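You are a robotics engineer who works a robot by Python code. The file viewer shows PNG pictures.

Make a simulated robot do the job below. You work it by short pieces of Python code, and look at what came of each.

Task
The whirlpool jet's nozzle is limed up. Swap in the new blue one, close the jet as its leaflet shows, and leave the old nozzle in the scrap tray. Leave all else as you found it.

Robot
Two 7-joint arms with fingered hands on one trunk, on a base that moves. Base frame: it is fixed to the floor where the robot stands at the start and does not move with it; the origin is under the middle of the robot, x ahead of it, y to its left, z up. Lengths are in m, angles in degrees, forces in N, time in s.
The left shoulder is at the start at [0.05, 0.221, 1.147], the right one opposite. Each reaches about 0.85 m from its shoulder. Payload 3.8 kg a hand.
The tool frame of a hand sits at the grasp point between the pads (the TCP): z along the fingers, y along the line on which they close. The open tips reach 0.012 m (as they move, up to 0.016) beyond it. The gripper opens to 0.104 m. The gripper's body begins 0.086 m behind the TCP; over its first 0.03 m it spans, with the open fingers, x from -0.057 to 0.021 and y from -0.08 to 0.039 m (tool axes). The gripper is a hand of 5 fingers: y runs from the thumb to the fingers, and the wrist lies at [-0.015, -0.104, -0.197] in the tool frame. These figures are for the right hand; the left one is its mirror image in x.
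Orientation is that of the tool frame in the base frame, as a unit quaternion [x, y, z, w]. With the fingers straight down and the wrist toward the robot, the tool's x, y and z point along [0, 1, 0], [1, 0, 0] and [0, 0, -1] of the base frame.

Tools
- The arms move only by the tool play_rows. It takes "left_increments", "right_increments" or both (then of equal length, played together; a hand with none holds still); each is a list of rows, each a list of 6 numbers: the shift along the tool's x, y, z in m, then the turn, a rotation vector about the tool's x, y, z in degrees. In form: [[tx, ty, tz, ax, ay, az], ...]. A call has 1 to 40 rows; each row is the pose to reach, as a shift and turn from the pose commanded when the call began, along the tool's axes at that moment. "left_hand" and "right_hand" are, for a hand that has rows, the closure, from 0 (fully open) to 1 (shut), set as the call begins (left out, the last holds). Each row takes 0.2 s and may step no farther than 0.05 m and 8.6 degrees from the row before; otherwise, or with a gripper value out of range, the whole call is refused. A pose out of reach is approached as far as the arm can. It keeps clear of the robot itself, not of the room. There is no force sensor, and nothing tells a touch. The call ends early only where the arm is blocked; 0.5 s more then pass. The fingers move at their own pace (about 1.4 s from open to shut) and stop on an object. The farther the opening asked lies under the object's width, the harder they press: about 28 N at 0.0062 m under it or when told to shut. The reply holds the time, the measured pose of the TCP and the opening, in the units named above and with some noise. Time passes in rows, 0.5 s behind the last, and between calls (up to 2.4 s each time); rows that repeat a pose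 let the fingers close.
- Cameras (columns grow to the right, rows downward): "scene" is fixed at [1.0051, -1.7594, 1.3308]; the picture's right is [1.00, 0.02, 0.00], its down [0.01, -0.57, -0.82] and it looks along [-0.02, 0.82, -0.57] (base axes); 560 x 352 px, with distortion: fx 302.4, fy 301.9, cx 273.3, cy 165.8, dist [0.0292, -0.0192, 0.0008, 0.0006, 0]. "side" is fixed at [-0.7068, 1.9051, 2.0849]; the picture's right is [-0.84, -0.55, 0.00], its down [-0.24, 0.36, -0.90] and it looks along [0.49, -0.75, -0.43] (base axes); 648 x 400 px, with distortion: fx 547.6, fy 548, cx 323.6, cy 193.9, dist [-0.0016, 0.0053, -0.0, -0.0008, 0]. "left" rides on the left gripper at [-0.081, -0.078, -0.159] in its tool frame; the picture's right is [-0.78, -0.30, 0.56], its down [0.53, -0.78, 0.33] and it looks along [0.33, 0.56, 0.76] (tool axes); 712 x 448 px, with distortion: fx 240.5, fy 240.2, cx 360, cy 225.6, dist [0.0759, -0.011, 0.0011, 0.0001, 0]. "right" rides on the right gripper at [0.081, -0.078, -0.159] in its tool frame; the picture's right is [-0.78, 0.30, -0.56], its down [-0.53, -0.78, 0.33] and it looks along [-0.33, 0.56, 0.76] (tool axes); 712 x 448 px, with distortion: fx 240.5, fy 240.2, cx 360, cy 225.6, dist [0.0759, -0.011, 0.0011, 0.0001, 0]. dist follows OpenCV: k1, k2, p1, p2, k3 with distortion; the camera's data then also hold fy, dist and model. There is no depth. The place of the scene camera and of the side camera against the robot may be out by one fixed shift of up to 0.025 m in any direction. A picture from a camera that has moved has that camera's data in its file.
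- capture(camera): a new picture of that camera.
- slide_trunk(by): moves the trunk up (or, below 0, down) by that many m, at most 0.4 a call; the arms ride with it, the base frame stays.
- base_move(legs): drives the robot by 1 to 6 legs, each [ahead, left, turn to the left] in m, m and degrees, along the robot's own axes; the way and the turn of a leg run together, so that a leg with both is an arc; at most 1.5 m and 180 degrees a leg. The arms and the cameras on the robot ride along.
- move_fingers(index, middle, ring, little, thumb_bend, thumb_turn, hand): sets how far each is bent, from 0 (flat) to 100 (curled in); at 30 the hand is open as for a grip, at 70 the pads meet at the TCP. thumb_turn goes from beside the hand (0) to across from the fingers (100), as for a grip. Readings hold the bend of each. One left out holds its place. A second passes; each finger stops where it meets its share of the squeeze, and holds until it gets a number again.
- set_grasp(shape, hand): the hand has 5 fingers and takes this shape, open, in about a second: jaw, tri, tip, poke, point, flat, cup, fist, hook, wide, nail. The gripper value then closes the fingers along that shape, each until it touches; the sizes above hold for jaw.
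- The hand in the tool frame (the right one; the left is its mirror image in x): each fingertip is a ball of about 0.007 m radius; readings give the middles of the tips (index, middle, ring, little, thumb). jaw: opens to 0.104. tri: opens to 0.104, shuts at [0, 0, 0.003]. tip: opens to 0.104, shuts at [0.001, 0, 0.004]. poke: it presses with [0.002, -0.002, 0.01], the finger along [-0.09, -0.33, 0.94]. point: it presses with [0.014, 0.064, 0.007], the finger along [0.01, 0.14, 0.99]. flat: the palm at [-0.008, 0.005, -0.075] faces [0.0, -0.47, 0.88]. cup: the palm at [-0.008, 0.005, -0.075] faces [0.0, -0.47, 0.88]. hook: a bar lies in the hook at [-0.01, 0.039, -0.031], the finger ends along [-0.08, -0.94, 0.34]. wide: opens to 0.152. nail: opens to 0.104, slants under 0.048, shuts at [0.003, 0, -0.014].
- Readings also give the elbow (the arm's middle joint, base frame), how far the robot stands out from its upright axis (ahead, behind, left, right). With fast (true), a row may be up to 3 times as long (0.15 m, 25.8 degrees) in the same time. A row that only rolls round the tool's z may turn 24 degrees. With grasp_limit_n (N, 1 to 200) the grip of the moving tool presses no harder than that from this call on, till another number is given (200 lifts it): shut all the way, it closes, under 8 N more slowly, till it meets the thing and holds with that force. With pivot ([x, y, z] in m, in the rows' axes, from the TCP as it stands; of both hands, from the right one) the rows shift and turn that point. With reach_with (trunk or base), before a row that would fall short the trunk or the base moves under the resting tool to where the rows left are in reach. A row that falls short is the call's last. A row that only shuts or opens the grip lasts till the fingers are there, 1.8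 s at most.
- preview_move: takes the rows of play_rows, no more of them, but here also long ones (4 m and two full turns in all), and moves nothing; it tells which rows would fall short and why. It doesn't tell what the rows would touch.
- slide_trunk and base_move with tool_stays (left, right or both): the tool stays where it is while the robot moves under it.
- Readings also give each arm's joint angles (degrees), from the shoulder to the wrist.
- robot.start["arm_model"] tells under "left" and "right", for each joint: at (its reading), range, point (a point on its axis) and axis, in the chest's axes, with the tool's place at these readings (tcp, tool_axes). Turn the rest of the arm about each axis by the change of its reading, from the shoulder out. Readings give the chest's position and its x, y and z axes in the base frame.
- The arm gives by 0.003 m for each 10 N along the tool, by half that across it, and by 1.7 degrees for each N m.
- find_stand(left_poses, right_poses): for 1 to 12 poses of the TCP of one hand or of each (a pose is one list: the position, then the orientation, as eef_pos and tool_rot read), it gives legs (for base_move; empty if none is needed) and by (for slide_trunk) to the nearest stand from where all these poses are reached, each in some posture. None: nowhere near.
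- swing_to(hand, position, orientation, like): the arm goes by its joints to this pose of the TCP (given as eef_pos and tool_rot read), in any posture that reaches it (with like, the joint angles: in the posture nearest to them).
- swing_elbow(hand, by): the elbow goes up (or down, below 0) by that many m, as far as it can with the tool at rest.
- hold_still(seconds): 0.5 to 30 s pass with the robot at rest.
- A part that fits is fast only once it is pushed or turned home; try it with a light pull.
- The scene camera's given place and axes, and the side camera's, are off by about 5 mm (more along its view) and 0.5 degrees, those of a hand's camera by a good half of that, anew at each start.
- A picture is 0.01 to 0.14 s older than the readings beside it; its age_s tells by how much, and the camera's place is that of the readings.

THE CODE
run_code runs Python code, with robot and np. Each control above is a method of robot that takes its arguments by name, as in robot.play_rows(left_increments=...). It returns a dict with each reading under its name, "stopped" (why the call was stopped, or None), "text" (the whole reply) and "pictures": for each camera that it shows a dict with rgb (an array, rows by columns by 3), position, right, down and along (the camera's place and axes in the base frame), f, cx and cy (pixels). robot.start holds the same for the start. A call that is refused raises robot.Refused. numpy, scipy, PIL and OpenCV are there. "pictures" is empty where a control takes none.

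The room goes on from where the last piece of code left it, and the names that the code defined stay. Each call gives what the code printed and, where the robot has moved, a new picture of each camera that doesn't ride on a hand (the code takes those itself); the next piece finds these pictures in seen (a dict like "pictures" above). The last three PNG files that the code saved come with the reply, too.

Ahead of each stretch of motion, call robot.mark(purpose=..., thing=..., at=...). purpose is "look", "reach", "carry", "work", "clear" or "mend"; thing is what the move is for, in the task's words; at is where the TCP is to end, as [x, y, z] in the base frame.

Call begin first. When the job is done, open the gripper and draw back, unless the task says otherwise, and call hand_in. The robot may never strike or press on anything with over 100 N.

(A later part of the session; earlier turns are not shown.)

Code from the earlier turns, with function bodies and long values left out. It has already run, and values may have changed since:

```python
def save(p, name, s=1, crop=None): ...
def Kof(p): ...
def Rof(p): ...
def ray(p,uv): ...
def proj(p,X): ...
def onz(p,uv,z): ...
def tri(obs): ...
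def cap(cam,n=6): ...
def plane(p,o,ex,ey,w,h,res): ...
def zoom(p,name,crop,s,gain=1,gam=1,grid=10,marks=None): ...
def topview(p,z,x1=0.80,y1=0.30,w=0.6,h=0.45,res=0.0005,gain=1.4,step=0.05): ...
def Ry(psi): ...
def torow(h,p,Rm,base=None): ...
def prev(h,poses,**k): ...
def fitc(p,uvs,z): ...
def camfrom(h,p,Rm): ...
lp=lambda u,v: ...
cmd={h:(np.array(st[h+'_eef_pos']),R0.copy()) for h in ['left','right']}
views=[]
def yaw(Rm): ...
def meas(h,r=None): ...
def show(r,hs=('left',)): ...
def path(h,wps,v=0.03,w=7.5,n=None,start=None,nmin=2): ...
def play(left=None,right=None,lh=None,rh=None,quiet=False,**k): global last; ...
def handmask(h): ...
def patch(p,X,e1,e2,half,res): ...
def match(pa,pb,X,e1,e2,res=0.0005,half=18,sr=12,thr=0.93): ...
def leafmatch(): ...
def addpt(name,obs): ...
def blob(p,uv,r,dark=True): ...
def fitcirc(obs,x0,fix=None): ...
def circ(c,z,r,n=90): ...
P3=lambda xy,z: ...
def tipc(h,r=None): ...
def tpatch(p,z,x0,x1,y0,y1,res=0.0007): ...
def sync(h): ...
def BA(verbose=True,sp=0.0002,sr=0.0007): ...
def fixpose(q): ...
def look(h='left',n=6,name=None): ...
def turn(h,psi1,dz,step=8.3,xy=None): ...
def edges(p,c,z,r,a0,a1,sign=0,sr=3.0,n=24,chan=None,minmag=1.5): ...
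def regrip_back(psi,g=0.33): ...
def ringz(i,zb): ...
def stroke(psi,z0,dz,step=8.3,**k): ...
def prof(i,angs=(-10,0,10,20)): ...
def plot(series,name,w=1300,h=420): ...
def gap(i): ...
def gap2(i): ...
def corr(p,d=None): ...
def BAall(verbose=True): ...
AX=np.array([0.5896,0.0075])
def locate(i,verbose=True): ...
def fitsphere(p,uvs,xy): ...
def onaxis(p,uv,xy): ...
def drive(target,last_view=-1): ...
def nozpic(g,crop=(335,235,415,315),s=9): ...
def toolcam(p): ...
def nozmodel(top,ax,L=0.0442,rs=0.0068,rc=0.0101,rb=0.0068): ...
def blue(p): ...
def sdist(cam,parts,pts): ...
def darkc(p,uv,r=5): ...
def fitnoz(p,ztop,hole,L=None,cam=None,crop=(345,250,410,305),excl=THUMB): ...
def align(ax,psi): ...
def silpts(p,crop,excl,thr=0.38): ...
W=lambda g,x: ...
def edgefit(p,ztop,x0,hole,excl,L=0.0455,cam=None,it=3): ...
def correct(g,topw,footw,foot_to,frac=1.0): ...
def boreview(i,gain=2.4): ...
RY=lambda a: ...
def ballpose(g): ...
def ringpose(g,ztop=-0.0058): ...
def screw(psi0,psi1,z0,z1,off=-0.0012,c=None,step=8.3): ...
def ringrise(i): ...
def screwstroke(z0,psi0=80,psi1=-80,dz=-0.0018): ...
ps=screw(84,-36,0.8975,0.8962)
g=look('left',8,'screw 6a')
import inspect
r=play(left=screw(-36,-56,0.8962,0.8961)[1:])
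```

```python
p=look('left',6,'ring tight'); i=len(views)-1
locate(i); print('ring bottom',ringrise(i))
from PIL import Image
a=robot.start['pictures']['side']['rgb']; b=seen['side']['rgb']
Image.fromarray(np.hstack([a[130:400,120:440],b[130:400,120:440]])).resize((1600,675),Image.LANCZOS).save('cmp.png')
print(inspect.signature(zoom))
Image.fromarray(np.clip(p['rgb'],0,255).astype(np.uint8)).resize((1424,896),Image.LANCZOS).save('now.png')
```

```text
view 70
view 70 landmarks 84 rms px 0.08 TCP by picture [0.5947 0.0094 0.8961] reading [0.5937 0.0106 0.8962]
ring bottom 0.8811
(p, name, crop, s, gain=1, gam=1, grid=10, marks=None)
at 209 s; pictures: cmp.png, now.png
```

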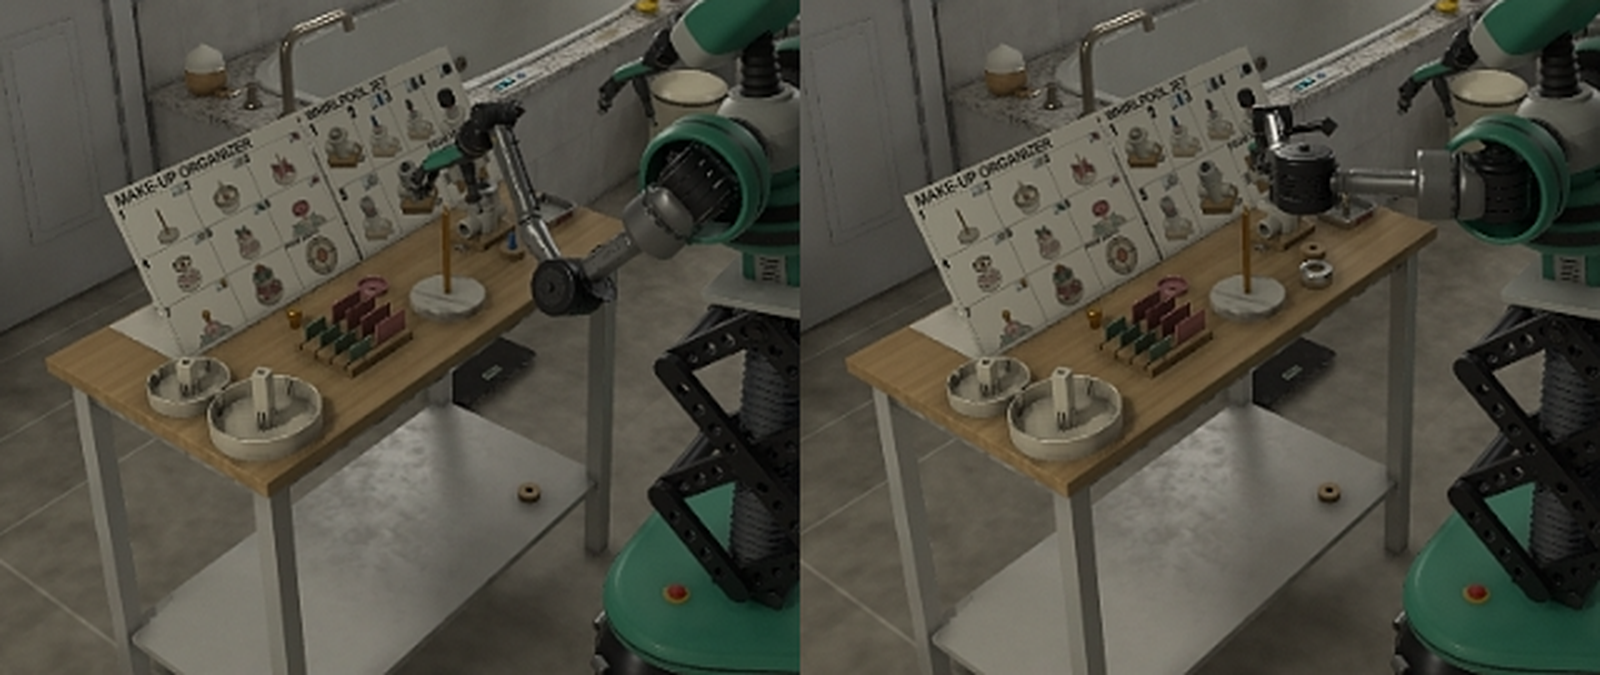

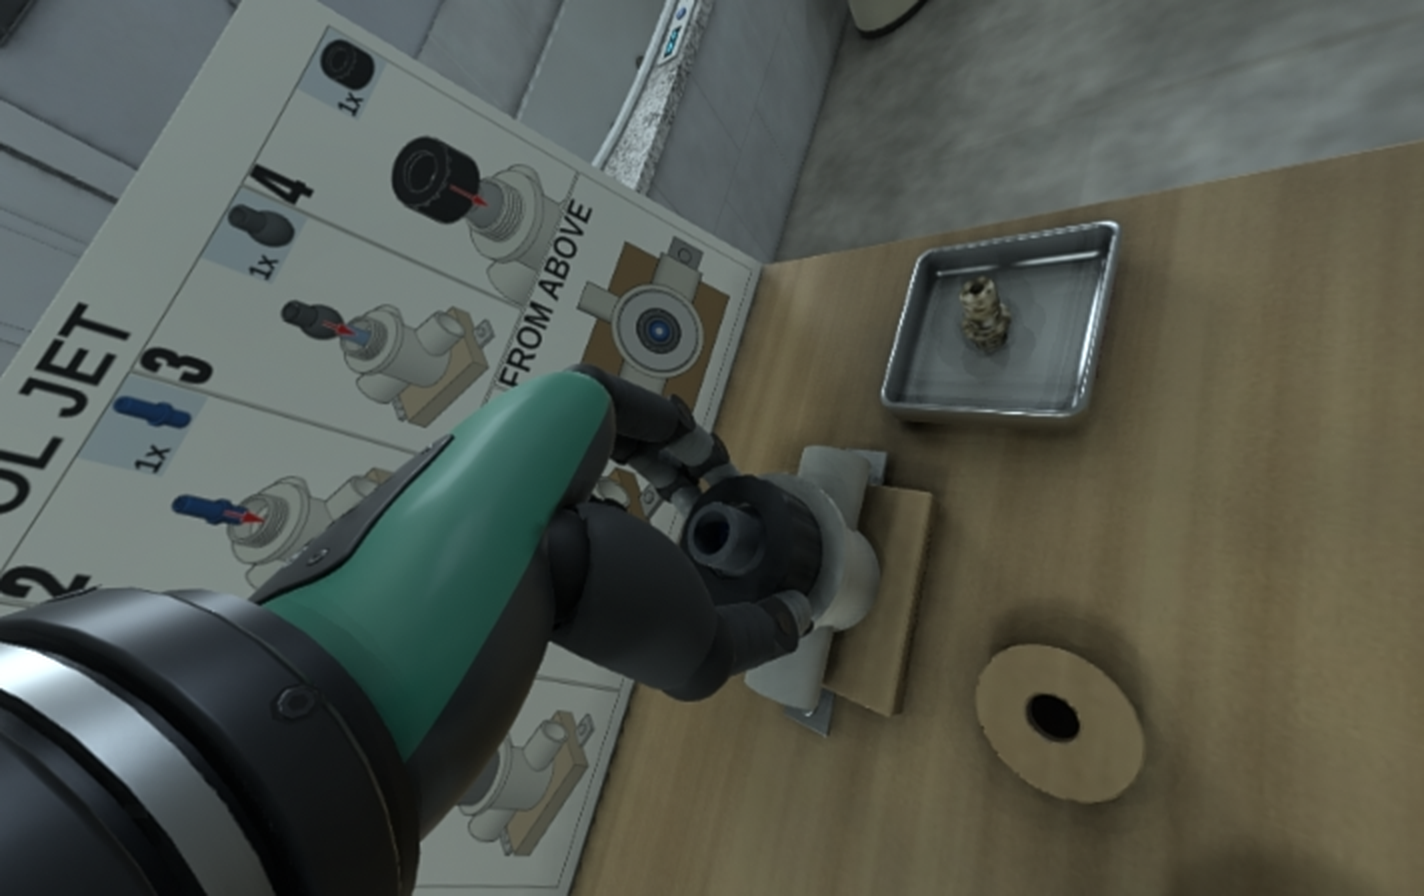

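```python
C0=np.array([0.4435,0.115])
for i,v in enumerate(views):
    q=corr(v); X=P3(C0,0.828); d=X-q['position']
    if d@q['along']>0.02:
        uv=proj(q,X[None])[0]
        if 20<uv[0]<690 and 20<uv[1]<430: print(i,v['name'],np.round(uv),np.round(v['tcp'],4),round(yaw(v['Q'])),'tcp_v' in v)
```

```text
6 cover down [357. 273.] [0.4455 0.1134 0.8175] 0 False
9 ring +85 [286. 276.] [0.5897 0.01   0.8985] 85 True
11 ring after 2 [285. 287.] [0.5904 0.0084 0.8983] 80 True
13 ring after 3 [285. 288.] [0.591  0.01   0.9005] 80 True
15 ring after 4 [287. 287.] [0.5893 0.0083 0.9025] 80 True
17 ring after 5 [287. 287.] [0.5903 0.0076 0.9029] 80 True
19 ring after 6 [288. 286.] [0.5912 0.0063 0.9068] 80 True
20 ring lift [291. 287.] [0.59   0.0067 0.9133] 80 False
38 new pre [354. 391.] [0.4979 0.041  0.8637] -10 True
39 new at [339. 402.] [0.4997 0.0412 0.8434] -10 True
40 new grip [338. 401.] [0.4996 0.0408 0.8435] -10 True
41 new lifted [363. 391.] [0.5002 0.0413 0.8778] -10 True
62 ring over [294. 288.] [0.5898 0.0074 0.9167] 80 True
63 ring on [288. 288.] [0.5887 0.0094 0.9061] 80 True
at 209 s; pictures: none, as the robot has not moved
```

```python
tiles=[]
for i in (6,38,41,39):
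    v=views[i]; q=corr(v); uv=proj(q,P3(C0,0.818)[None])[0].astype(int)
    x0,y0=uv[0]-65,min(uv[1]-65,448-130)
    m=[(proj(q,circ(C0,0.8281,0.0162,40)),(255,0,0)),(proj(q,circ(C0,0.7998,0.0286,40)),(0,255,0)),(proj(q,circ(C0,0.822,0.0286,40)),(0,255,255))]
    tiles.append(zoom(v,None,(x0,y0,x0+130,y0+130),5,1.5,0.8,marks=m))
Image.fromarray(np.vstack([np.hstack(tiles[:2]),np.hstack(tiles[2:])])).save('cov.png')
```

```text
at 209 s; pictures: cov.png
```

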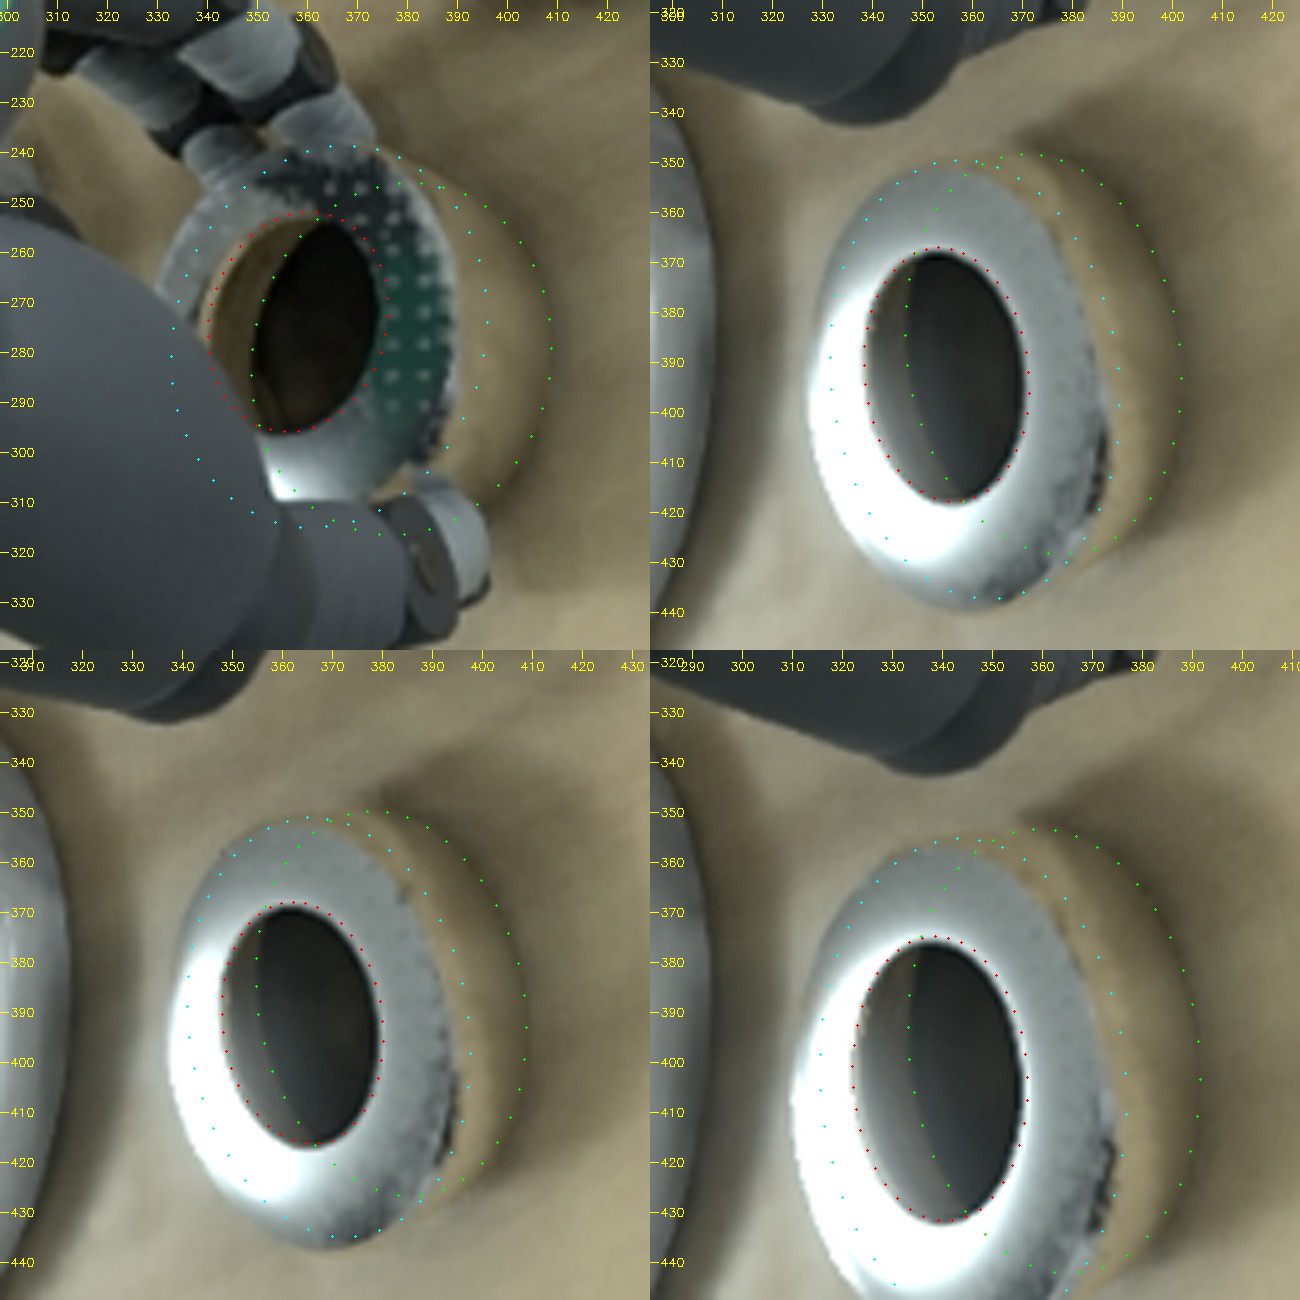

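```python
p0,Q0=cmd['left']
rel=[(p0,Ry(-54)),(p0,Ry(-53)),(p0,Ry(-53))]
pp=path('left',[(P3(p0[:2],0.925),-50),(np.array([0.572,0.021,0.952]),-40),(np.array([0.49,0.083,0.925]),-10),(P3([0.4447,0.1156],0.868),0),(P3([0.4447,0.1156],0.850),0)],start=(p0,Ry(-53)))
print(prev('left',rel+pp))
robot.mark(purpose="clear",thing="black ring",at=[float(p0[0]),float(p0[1]),0.925])
play(left=rel,lh=0.22,quiet=True)
robot.mark(purpose="reach",thing="chrome cover",at=[0.4447,0.1156,0.8185])
r=play(left=pp)
p=look('left',6,'cover pre'); i=len(views)-1; locate(i)
q=corr(p)
m=[(proj(q,circ(C0,0.8281,0.0162,40)),(255,0,0)),(proj(q,circ(C0,0.7998,0.0286,40)),(0,255,0))]
zoom(p,'now.png',(200,100,520,400),4,1.4,0.8,grid=20,marks=m);
```

```text
every row is in reach
left fingertips at the last pose, as now bent (base frame): [[0.474, 0.109, 0.846], [0.469, 0.126, 0.846], [0.442, 0.14, 0.916], [0.441, 0.152, 0.921], [0.415, 0.104, 0.847]]
t 213.1 stopped None chest [0.0119, 0.0, 1.1516]
left [0.4459 0.1142 0.8499] yaw -0.2 err mm [ 1.2 -1.4 -0.1] rot err [-0.08 -0.24 -0.16] open 0.0815 bend [39.0, 39.0, 95.0, 96.0, 39.0, 98.0]
   joints [99.7, 51.7, -110.7, 129.6, 39.2, -71.2, 91.1] elbow [0.2543, 0.4359, 1.1401]
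   tips [[-0.0091, 0.0467, 0.0044], [0.0089, 0.0479, 0.0042], [0.0253, -0.0066, -0.0547], [0.0363, -0.0088, -0.0619], [-0.0008, -0.0492, 0.0035]]
view 71
view 71 landmarks 71 rms px 0.19 TCP by picture [0.4454 0.1142 0.85  ] reading [0.4459 0.1142 0.8499]
at 213 s; pictures: scene, side, now.png
```

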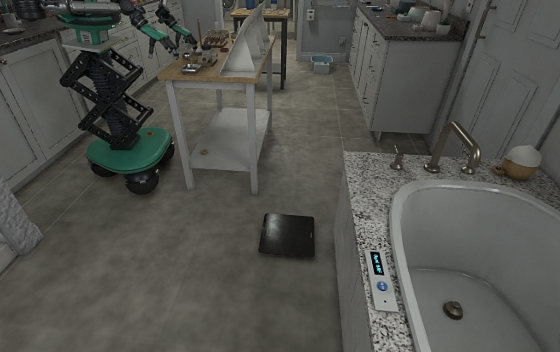

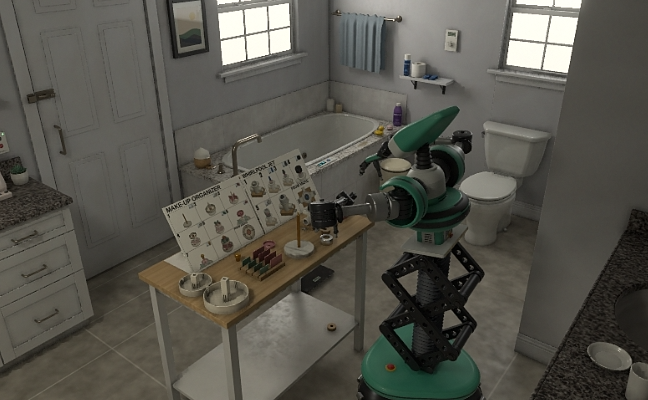

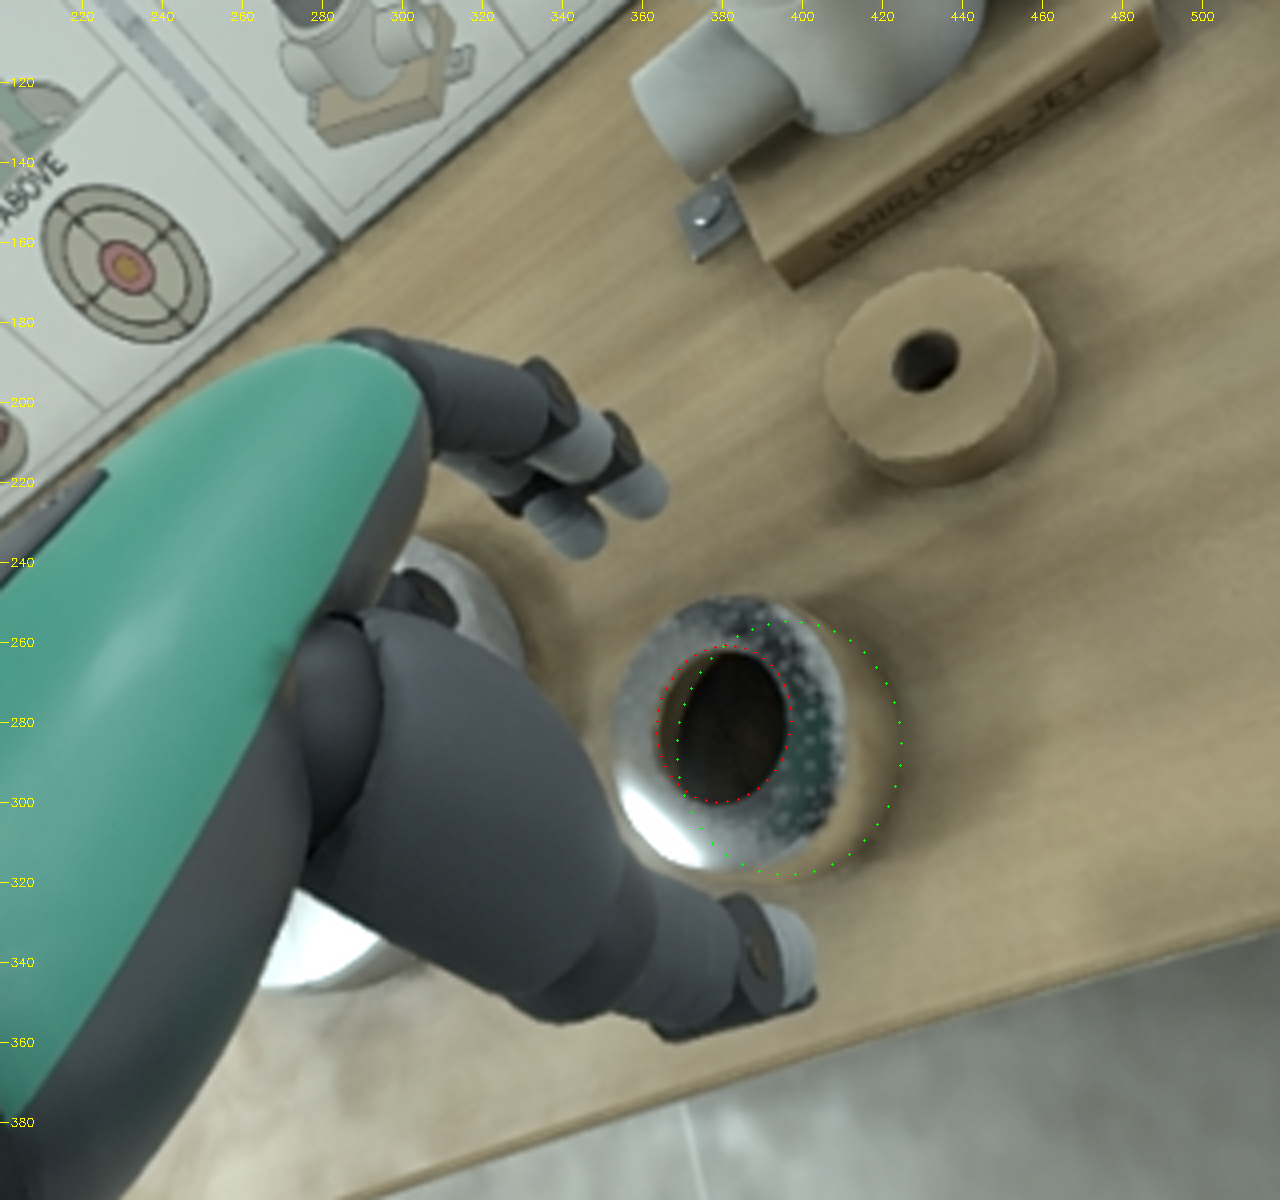

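```python
zoom(views[71],'jet.png',(330,0,490,140),7,1.5,0.8,grid=20)
tgt=drive([0.4455,0.1149,0.8180]); print(tgt)
play(left=path('left',[(tgt,0)],n=4),quiet=True)
r=play(left=[cmd['left']],lh=1.0,grasp_limit_n=200)
p=look('left',6,'cover grip'); i=len(views)-1; locate(i)
q=corr(p)
m=[(proj(q,circ(C0,0.8281,0.0162,40)),(255,0,0)),(proj(q,circ(C0,0.7998,0.0286,40)),(0,255,0))]
zoom(p,'now.png',(280,190,440,350),6,1.4,0.8,grid=20,marks=m);
```

```text
[0.4448 0.1163 0.818 ]
t 216.2 stopped None chest [0.0108, -0.0004, 1.1528]
left [0.4459 0.1165 0.8179] yaw -0.2 err mm [ 1.1  0.2 -0.1] rot err [-0.08 -0.24 -0.16] open 0.0476 bend [51.0, 51.0, 98.0, 99.0, 54.0, 100.0]
   joints [96.2, 50.2, -113.4, 126.8, 34.0, -68.8, 93.5] elbow [0.2576, 0.4266, 1.1317]
   tips [[-0.0093, 0.0319, 0.0043], [0.0092, 0.0317, 0.0034], [0.0248, -0.0074, -0.0601], [0.0359, -0.0084, -0.0662], [-0.0001, -0.035, 0.0018]]
view 72
view 72 landmarks 63 rms px 0.11 TCP by picture [0.4461 0.1156 0.8183] reading [0.4459 0.1165 0.8179]
at 216 s; pictures: scene, side, jet.png, now.png
```

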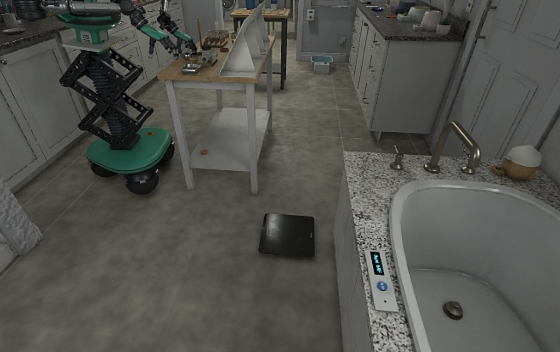

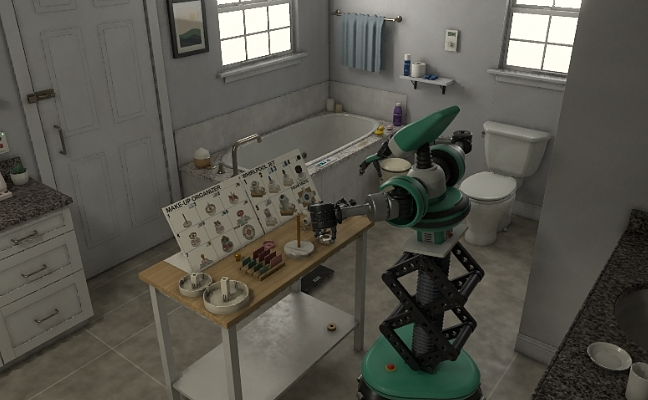

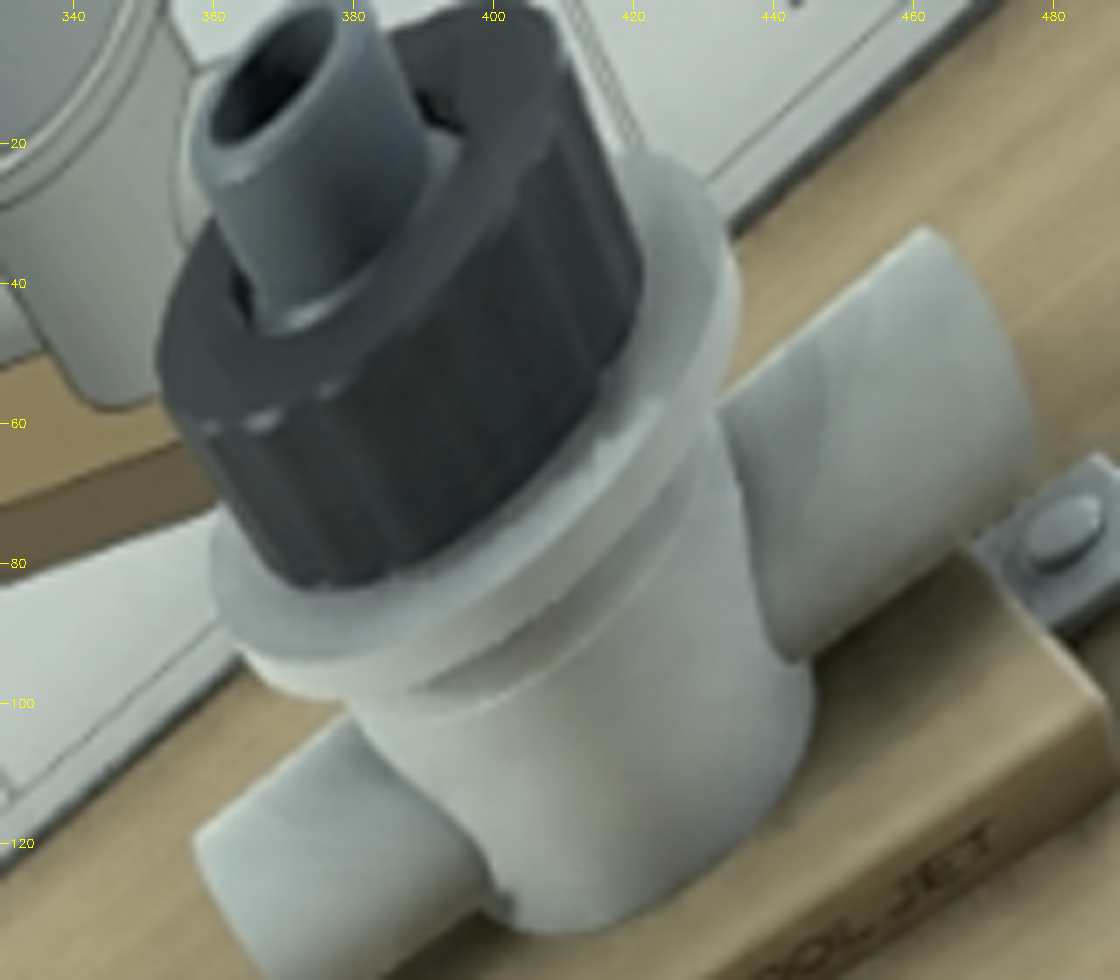

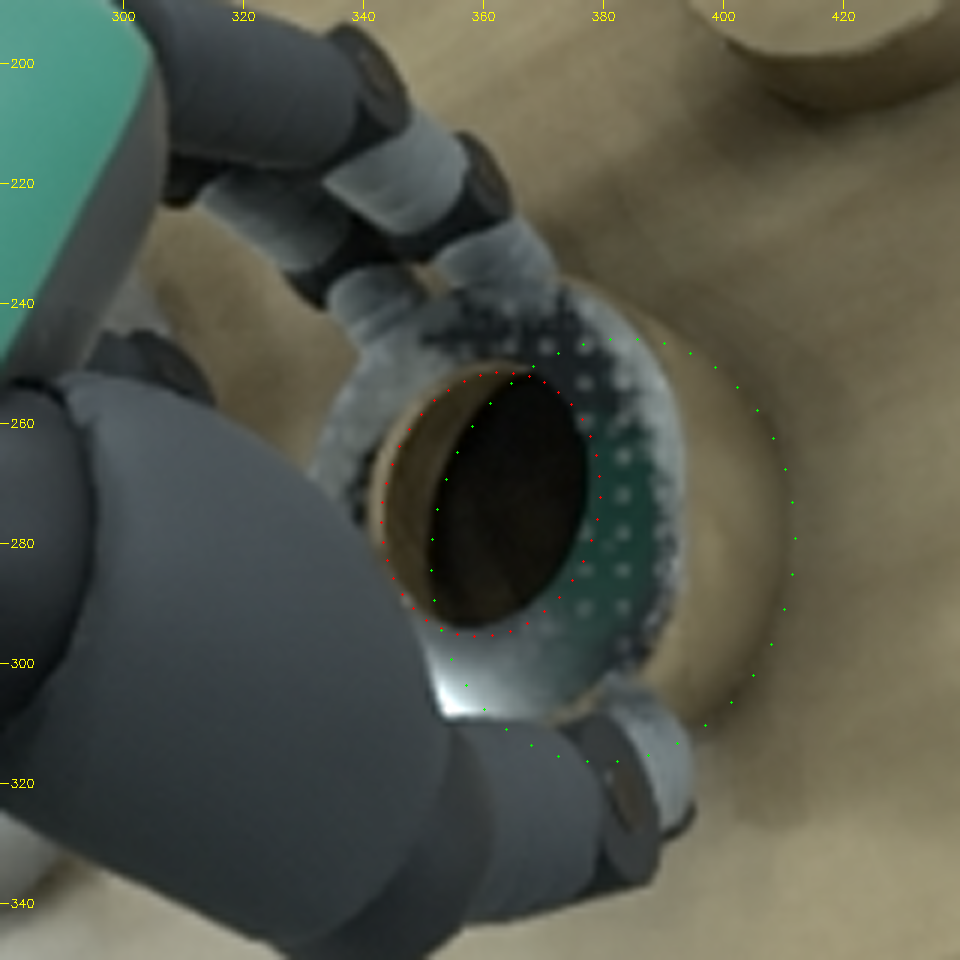

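```python
p0,Q0=cmd['left']
T=np.array([0.5903,0.0082])
pp=path('left',[(P3(p0[:2]+[0.002,-0.002],0.86),0),(np.array([0.50,0.075,0.937]),0),(np.array([0.565,0.027,0.956]),0),(P3(T,0.948),0),(P3(T,0.927),0)],v=0.025)
print(len(pp),prev('left',pp))
robot.mark(purpose="carry",thing="chrome cover onto the jet",at=[0.591,0.0075,0.8985])
r=play(left=pp)
p=look('left',6,'cover over'); i=len(views)-1; locate(i)
q=corr(p); zt=p['tcp_v'][2]+0.0098
m=[(proj(q,circ(AX,zt,0.0162,40)),(255,0,0)),(proj(q,circ(AX,zt-0.0283,0.0286,40)),(0,255,0))]
zoom(p,'now.png',(290,190,470,370),6,1.4,0.8,grid=20,marks=m);
```

```text
14 every row is in reach
left fingertips at the last pose, as now bent (base frame): [[0.623, -0.002, 0.923], [0.623, 0.016, 0.923], [0.584, 0.032, 0.987], [0.583, 0.043, 0.993], [0.556, 0.007, 0.924]]
t 219.5 stopped None chest [0.011, -0.0002, 1.153]
left [0.592  0.0066 0.9268] yaw -0.2 err mm [ 1.7 -1.6 -0.2] rot err [ 0.   -0.16 -0.16] open 0.0449 bend [51.0, 52.0, 100.0, 100.0, 55.0, 100.0]
   joints [103.5, 22.8, -100.5, 89.9, 58.9, -69.1, 75.6] elbow [0.3307, 0.307, 1.1667]
   tips [[-0.0086, 0.0311, 0.0046], [0.0096, 0.0311, 0.0041], [0.0251, -0.0041, -0.066], [0.0369, -0.0061, -0.0711], [-0.0001, -0.035, 0.0018]]
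view 73
view 73 landmarks 146 rms px 0.07 TCP by picture [0.5931 0.0068 0.9275] reading [0.592  0.0066 0.9268]
at 219 s; pictures: scene, side, now.png
```

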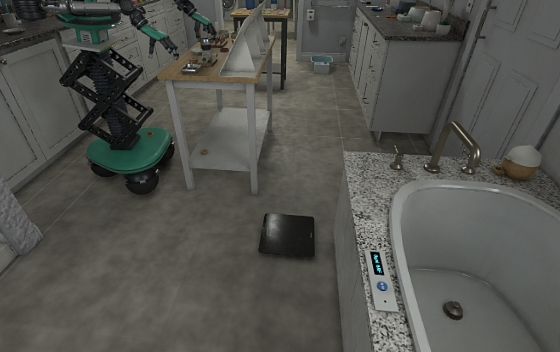

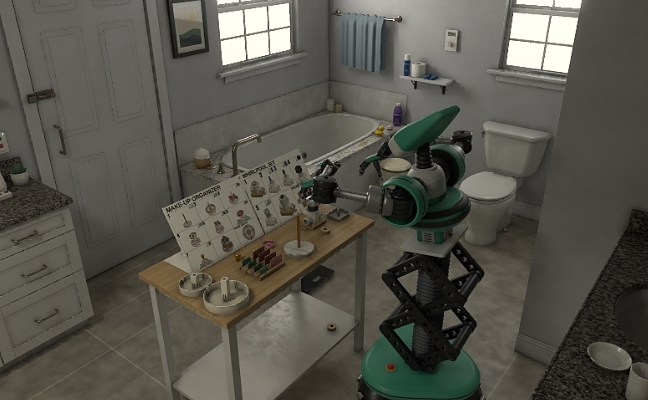

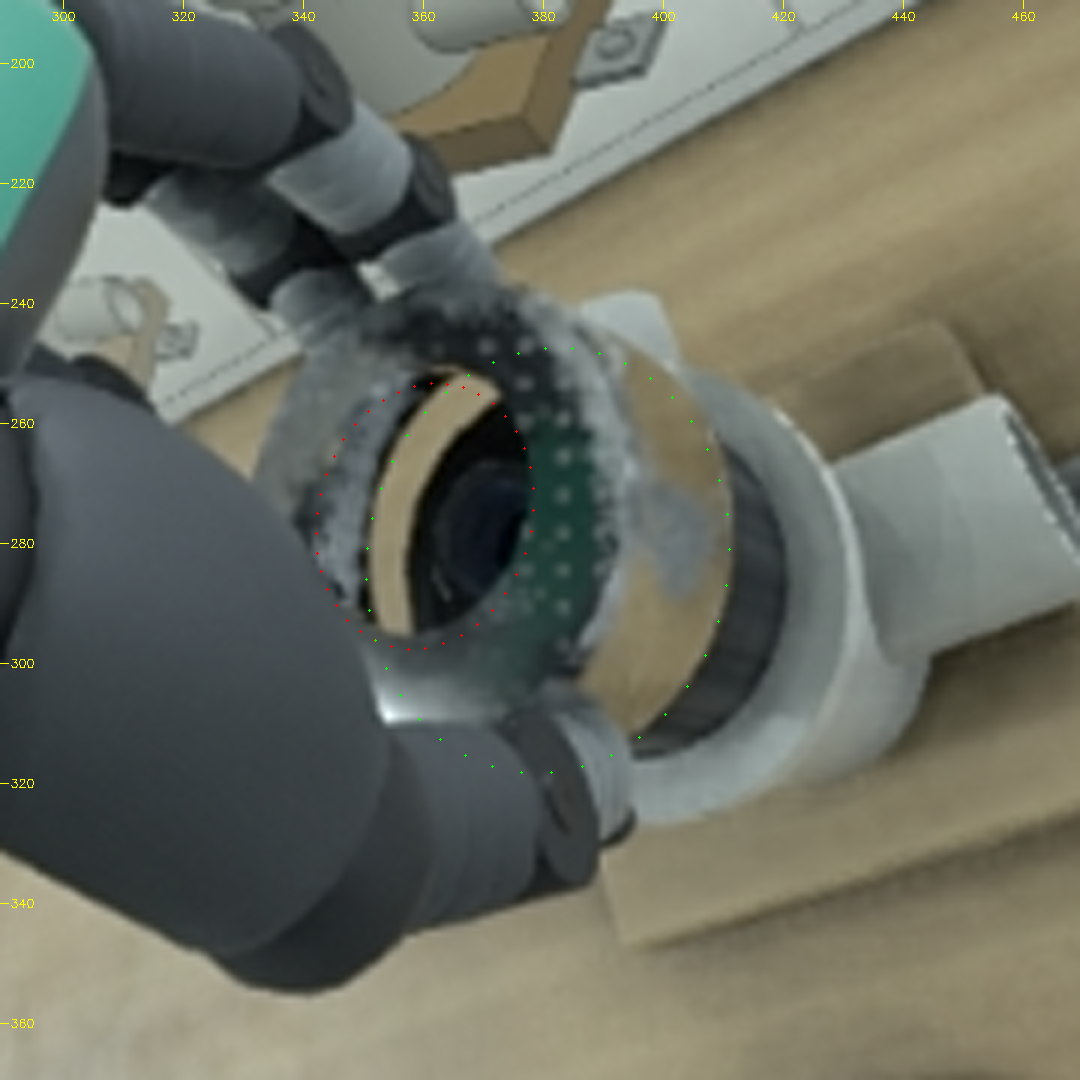

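```python
for i,c,zt in ((71,C0,0.8281),(72,C0+[0.001,0.0005],0.8281),(73,AX+[0.002,0],views[73]['tcp_v'][2]+0.0098)):
    p=views[i]
    e=edges(p,c,zt,0.0162,-85,85,+1,sr=3.0,n=40)
    x,s=fitcirc([(p,e)],[*c,zt,0.016],fix=[None,None,zt,None])
    x2,s2=fitcirc([(p,e)],[*c,zt,0.016],fix=[None,None,zt,0.0159])
    print(i,len(e),x,s,x2,s2,'tool',p['Q_v'].T@(x2[:3]-p['tcp_v']))
p=views[73]; zb=p['tcp_v'][2]-0.0185
e=edges(p,AX+[0.002,0],zb,0.0286,-50,45,0,sr=3,n=40)
print(fitcirc([(p,e)],[*AX,zb,0.0286],fix=[None,None,zb,0.0286]),fitcirc([(p,e)],[*AX,zb,0.0286],fix=[None,None,zb,0.0283]))
# check of the jet axis in this same view
e2=edges(p,AX,0.881,0.0252,-45,50,+1,sr=3,n=40)
print(fitcirc([(p,e2)],[*AX,0.881,0.0255],fix=[None,None,0.881,0.0255]))
# what the first views with the cover on the jet gave
for i in range(0,7): print(i,views[i]['name'],views[i]['tcp'])
```

```text
71 40 [0.4433 0.1161 0.8281 0.0162] 0.08 [0.443  0.1158 0.8281 0.0159] 0.13 tool [ 0.0016 -0.0024  0.0218]
72 38 [0.4453 0.1162 0.8281 0.0165] 0.1 [0.4449 0.1157 0.8281 0.0159] 0.21 tool [ 0.0001 -0.0012 -0.0098]
73 30 [0.5917 0.0075 0.9373 0.0164] 0.44 [0.5912 0.0071 0.9373 0.0159] 0.46 tool [ 0.0003 -0.0018 -0.0098]
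(array([0.5908, 0.0062, 0.909 , 0.0286]), np.float64(0.42)) (array([0.5905, 0.006 , 0.909 , 0.0283]), np.float64(0.41))
(array([0.5896, 0.0072, 0.881 , 0.0255]), np.float64(0.09))
0 start [0.5765 0.1265 0.9313]
1 start [ 0.4814 -0.3656  0.9398]
2 over [0.5882 0.0051 0.9744]
3 cover [0.5866 0.0074 0.9075]
4 cover grip [0.5906 0.0047 0.8964]
5 cover lifted [0.5908 0.0033 0.9543]
6 cover down [0.4455 0.1134 0.8175]
at 219 s; pictures: none, as the robot has not moved
```

```python
T=cmd['left'][0][:2]+[-0.0018,0.0004]
pp=[(P3(T+[0.0005,0],0.9258),Ry(0)),(P3(T,0.9238),Ry(0)),(P3(T,0.921),Ry(0)),(P3(T,0.918),Ry(0)),(P3(T,0.915),Ry(0))]
r=play(left=pp)
def covercheck(name):
    p=look('left',6,name); i=len(views)-1; locate(i)
    q=corr(p); zt=p['tcp_v'][2]+0.0098
    for it in range(2):
        e=edges(p,AX,zt,0.0162,-85,85,+1,sr=3.5,n=40)
        x,s=fitcirc([(p,e)],[*AX,zt,0.0163],fix=[AX[0],AX[1],None,0.0163]); zt=x[2]
    print('cover top if on the axis',x,s,len(e),' by TCP',p['tcp_v'][2]+0.0098)
    m=[(proj(q,circ(AX,zt,0.0162,40)),(255,0,0)),(proj(q,circ(AX,zt-0.0283,0.0286,40)),(0,255,0))]
    zoom(p,'now.png',(290,190,470,370),6,1.4,0.8,grid=20,marks=m)
covercheck('cover on 1')
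```

```text
t 220.8 stopped None chest [0.011, -0.0003, 1.153]
left [0.5907 0.0056 0.9162] yaw -0.2 err mm [ 2.2 -3.   1.2] rot err [ 0.   -0.32 -0.16] open 0.0449 bend [51.0, 51.0, 100.0, 100.0, 55.0, 100.0]
   joints [102.4, 23.1, -101.0, 90.6, 57.3, -68.6, 76.8] elbow [0.329, 0.3096, 1.164]
   tips [[-0.0086, 0.0311, 0.0046], [0.0089, 0.0323, 0.0043], [0.0251, -0.0041, -0.066], [0.0369, -0.0061, -0.0711], [-0.0001, -0.035, 0.0018]]
view 74
view 74 landmarks 145 rms px 0.07 TCP by picture [0.5902 0.0073 0.9155] reading [0.5907 0.0056 0.9162]
cover top if on the axis [0.5896 0.0075 0.9252 0.0163] 0.99 37  by TCP 0.9252622077389543
at 221 s; pictures: scene, side, now.png
```

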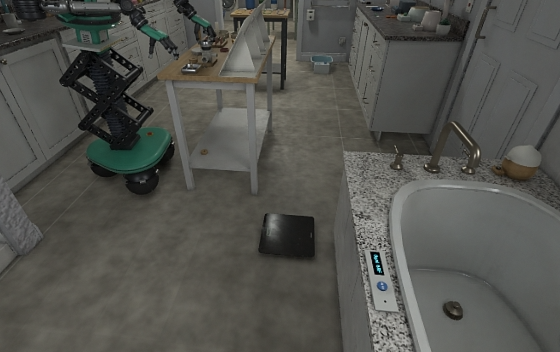

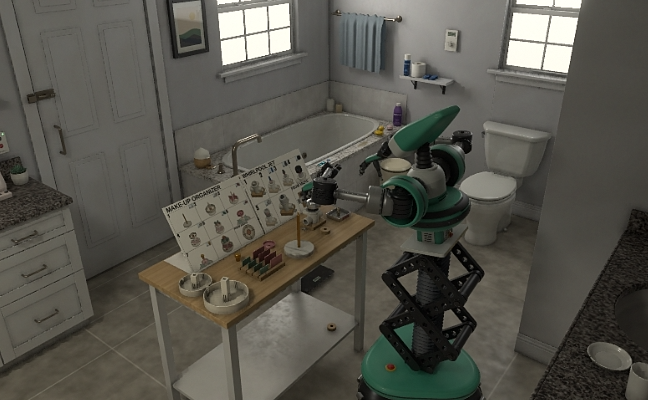

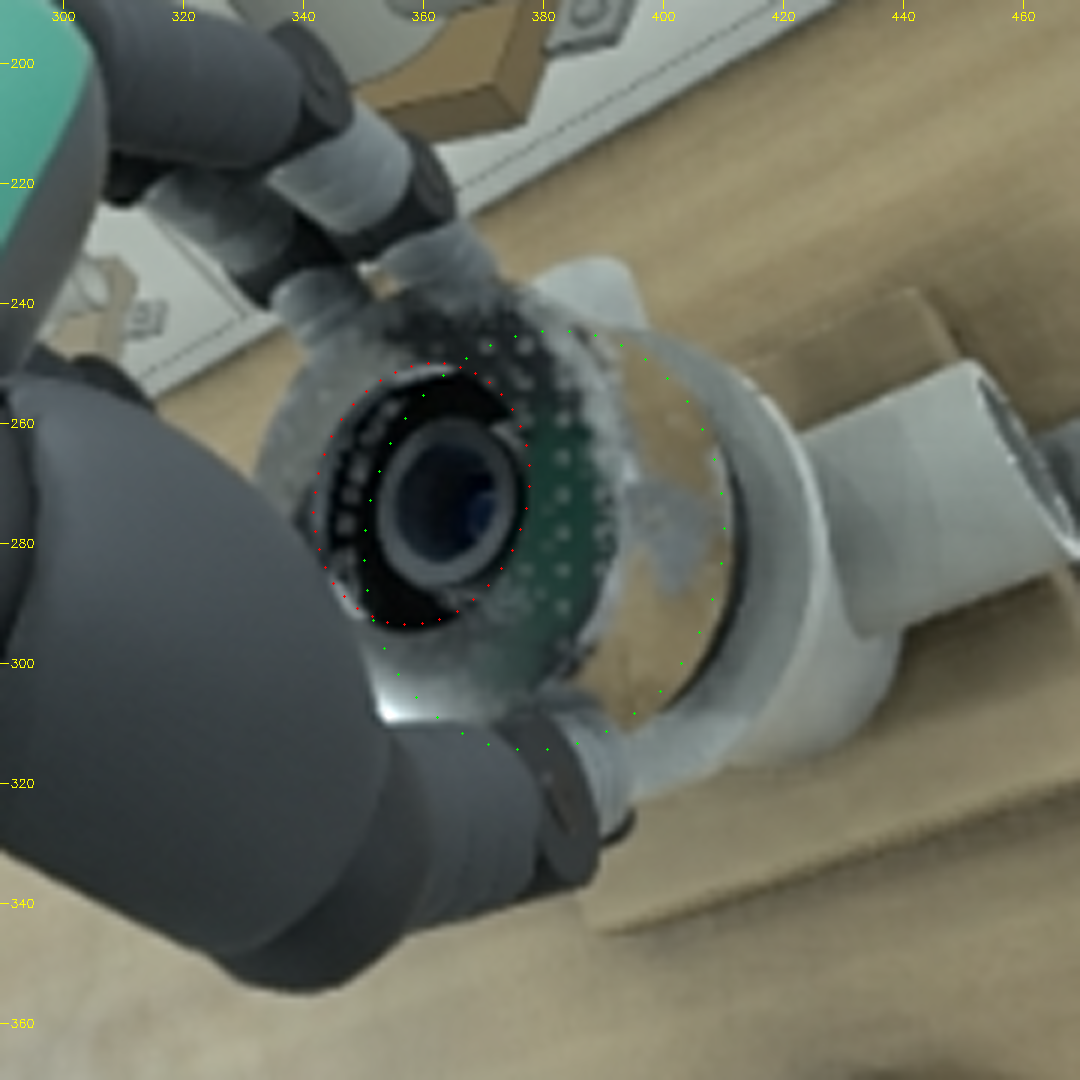

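```python
T=cmd['left'][0][:2]+[0.0005,0.0003]
robot.mark(purpose="work",thing="press the chrome cover home",at=[0.5912,0.0075,0.8985])
pp=[(P3(T,z),Ry(0)) for z in (0.9125,0.909,0.9055,0.902,0.899,0.897,0.8955,0.8945)]
r=play(left=pp)
covercheck('cover on 2')
```

```text
t 222.6 stopped None chest [0.0104, -0.0002, 1.1511]
left [0.59   0.0068 0.8978] yaw -0.2 err mm [ 1.  -2.1  3.3] rot err [-0.16 -0.32 -0.16] open 0.0449 bend [51.0, 52.0, 100.0, 100.0, 55.0, 100.0]
   joints [102.3, 22.5, -103.2, 90.1, 56.6, -66.6, 78.3] elbow [0.332, 0.3047, 1.1596]
   tips [[-0.0086, 0.0311, 0.0046], [0.0093, 0.0317, 0.0046], [0.0251, -0.0041, -0.066], [0.0369, -0.0061, -0.0711], [-0.0001, -0.035, 0.0018]]
view 75
view 75 landmarks 134 rms px 0.08 TCP by picture [0.5911 0.0071 0.898 ] reading [0.59   0.0068 0.8978]
cover top if on the axis [0.5896 0.0075 0.9082 0.0163] 0.53 40  by TCP 0.9077587792299461
at 223 s; pictures: scene, side, now.png
```

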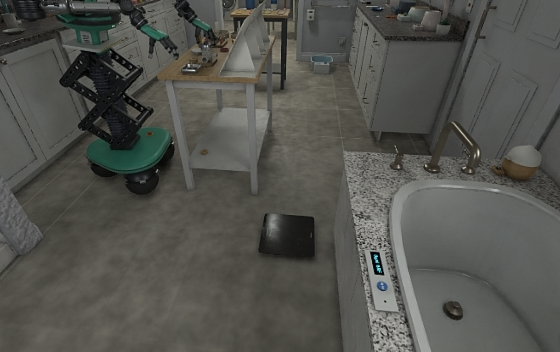

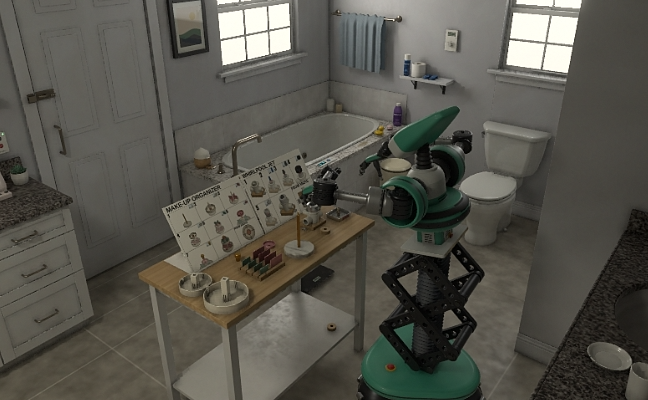

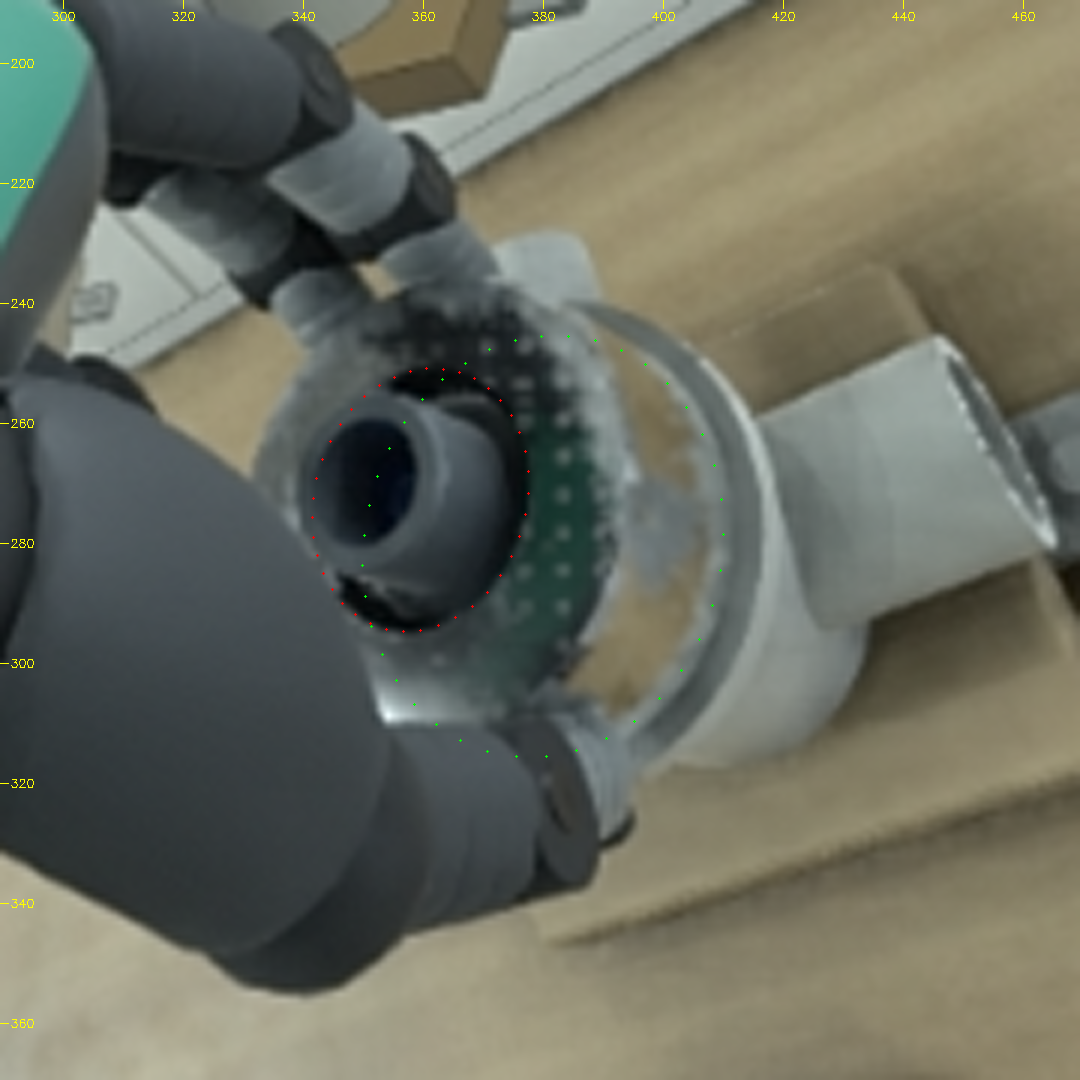

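```python
tiles=[]
for i in (3,4,75):
    p=views[i]
    if 'tcp_v' not in p: locate(i)
    q=corr(p); zt=0.9082
    for it in range(2):
        e=edges(p,AX,zt,0.0162,-85,85,+1,sr=3.5,n=40)
        x,s=fitcirc([(p,e)],[*AX,zt,0.0163],fix=[AX[0],AX[1],None,0.0163]); zt=x[2]
    print(i,x,s,len(e),p['tcp_v'])
    m=[(proj(q,circ(AX,0.9082,0.0162,40)),(255,0,0)),(proj(q,circ(AX,0.880,0.0286,40)),(0,255,0))]
    tiles.append(zoom(p,None,(320,225,440,335),5,1.4,0.8,grid=20,marks=m))
Image.fromarray(np.hstack(tiles)).save('cmp.png')
```

```text
view 3 landmarks 145 rms px 0.07 TCP by picture [0.5871 0.0075 0.9069] reading [0.5866 0.0074 0.9075]
3 [0.5896 0.0075 0.9082 0.0163] 0.23 37 [0.5871 0.0075 0.9069]
view 4 landmarks 132 rms px 0.08 TCP by picture [0.5901 0.0051 0.8968] reading [0.5906 0.0047 0.8964]
4 [0.5896 0.0075 0.9081 0.0163] 0.74 40 [0.5901 0.0051 0.8968]
75 [0.5896 0.0075 0.9082 0.0163] 0.68 40 [0.5911 0.0071 0.898 ]
at 223 s; pictures: cmp.png
```

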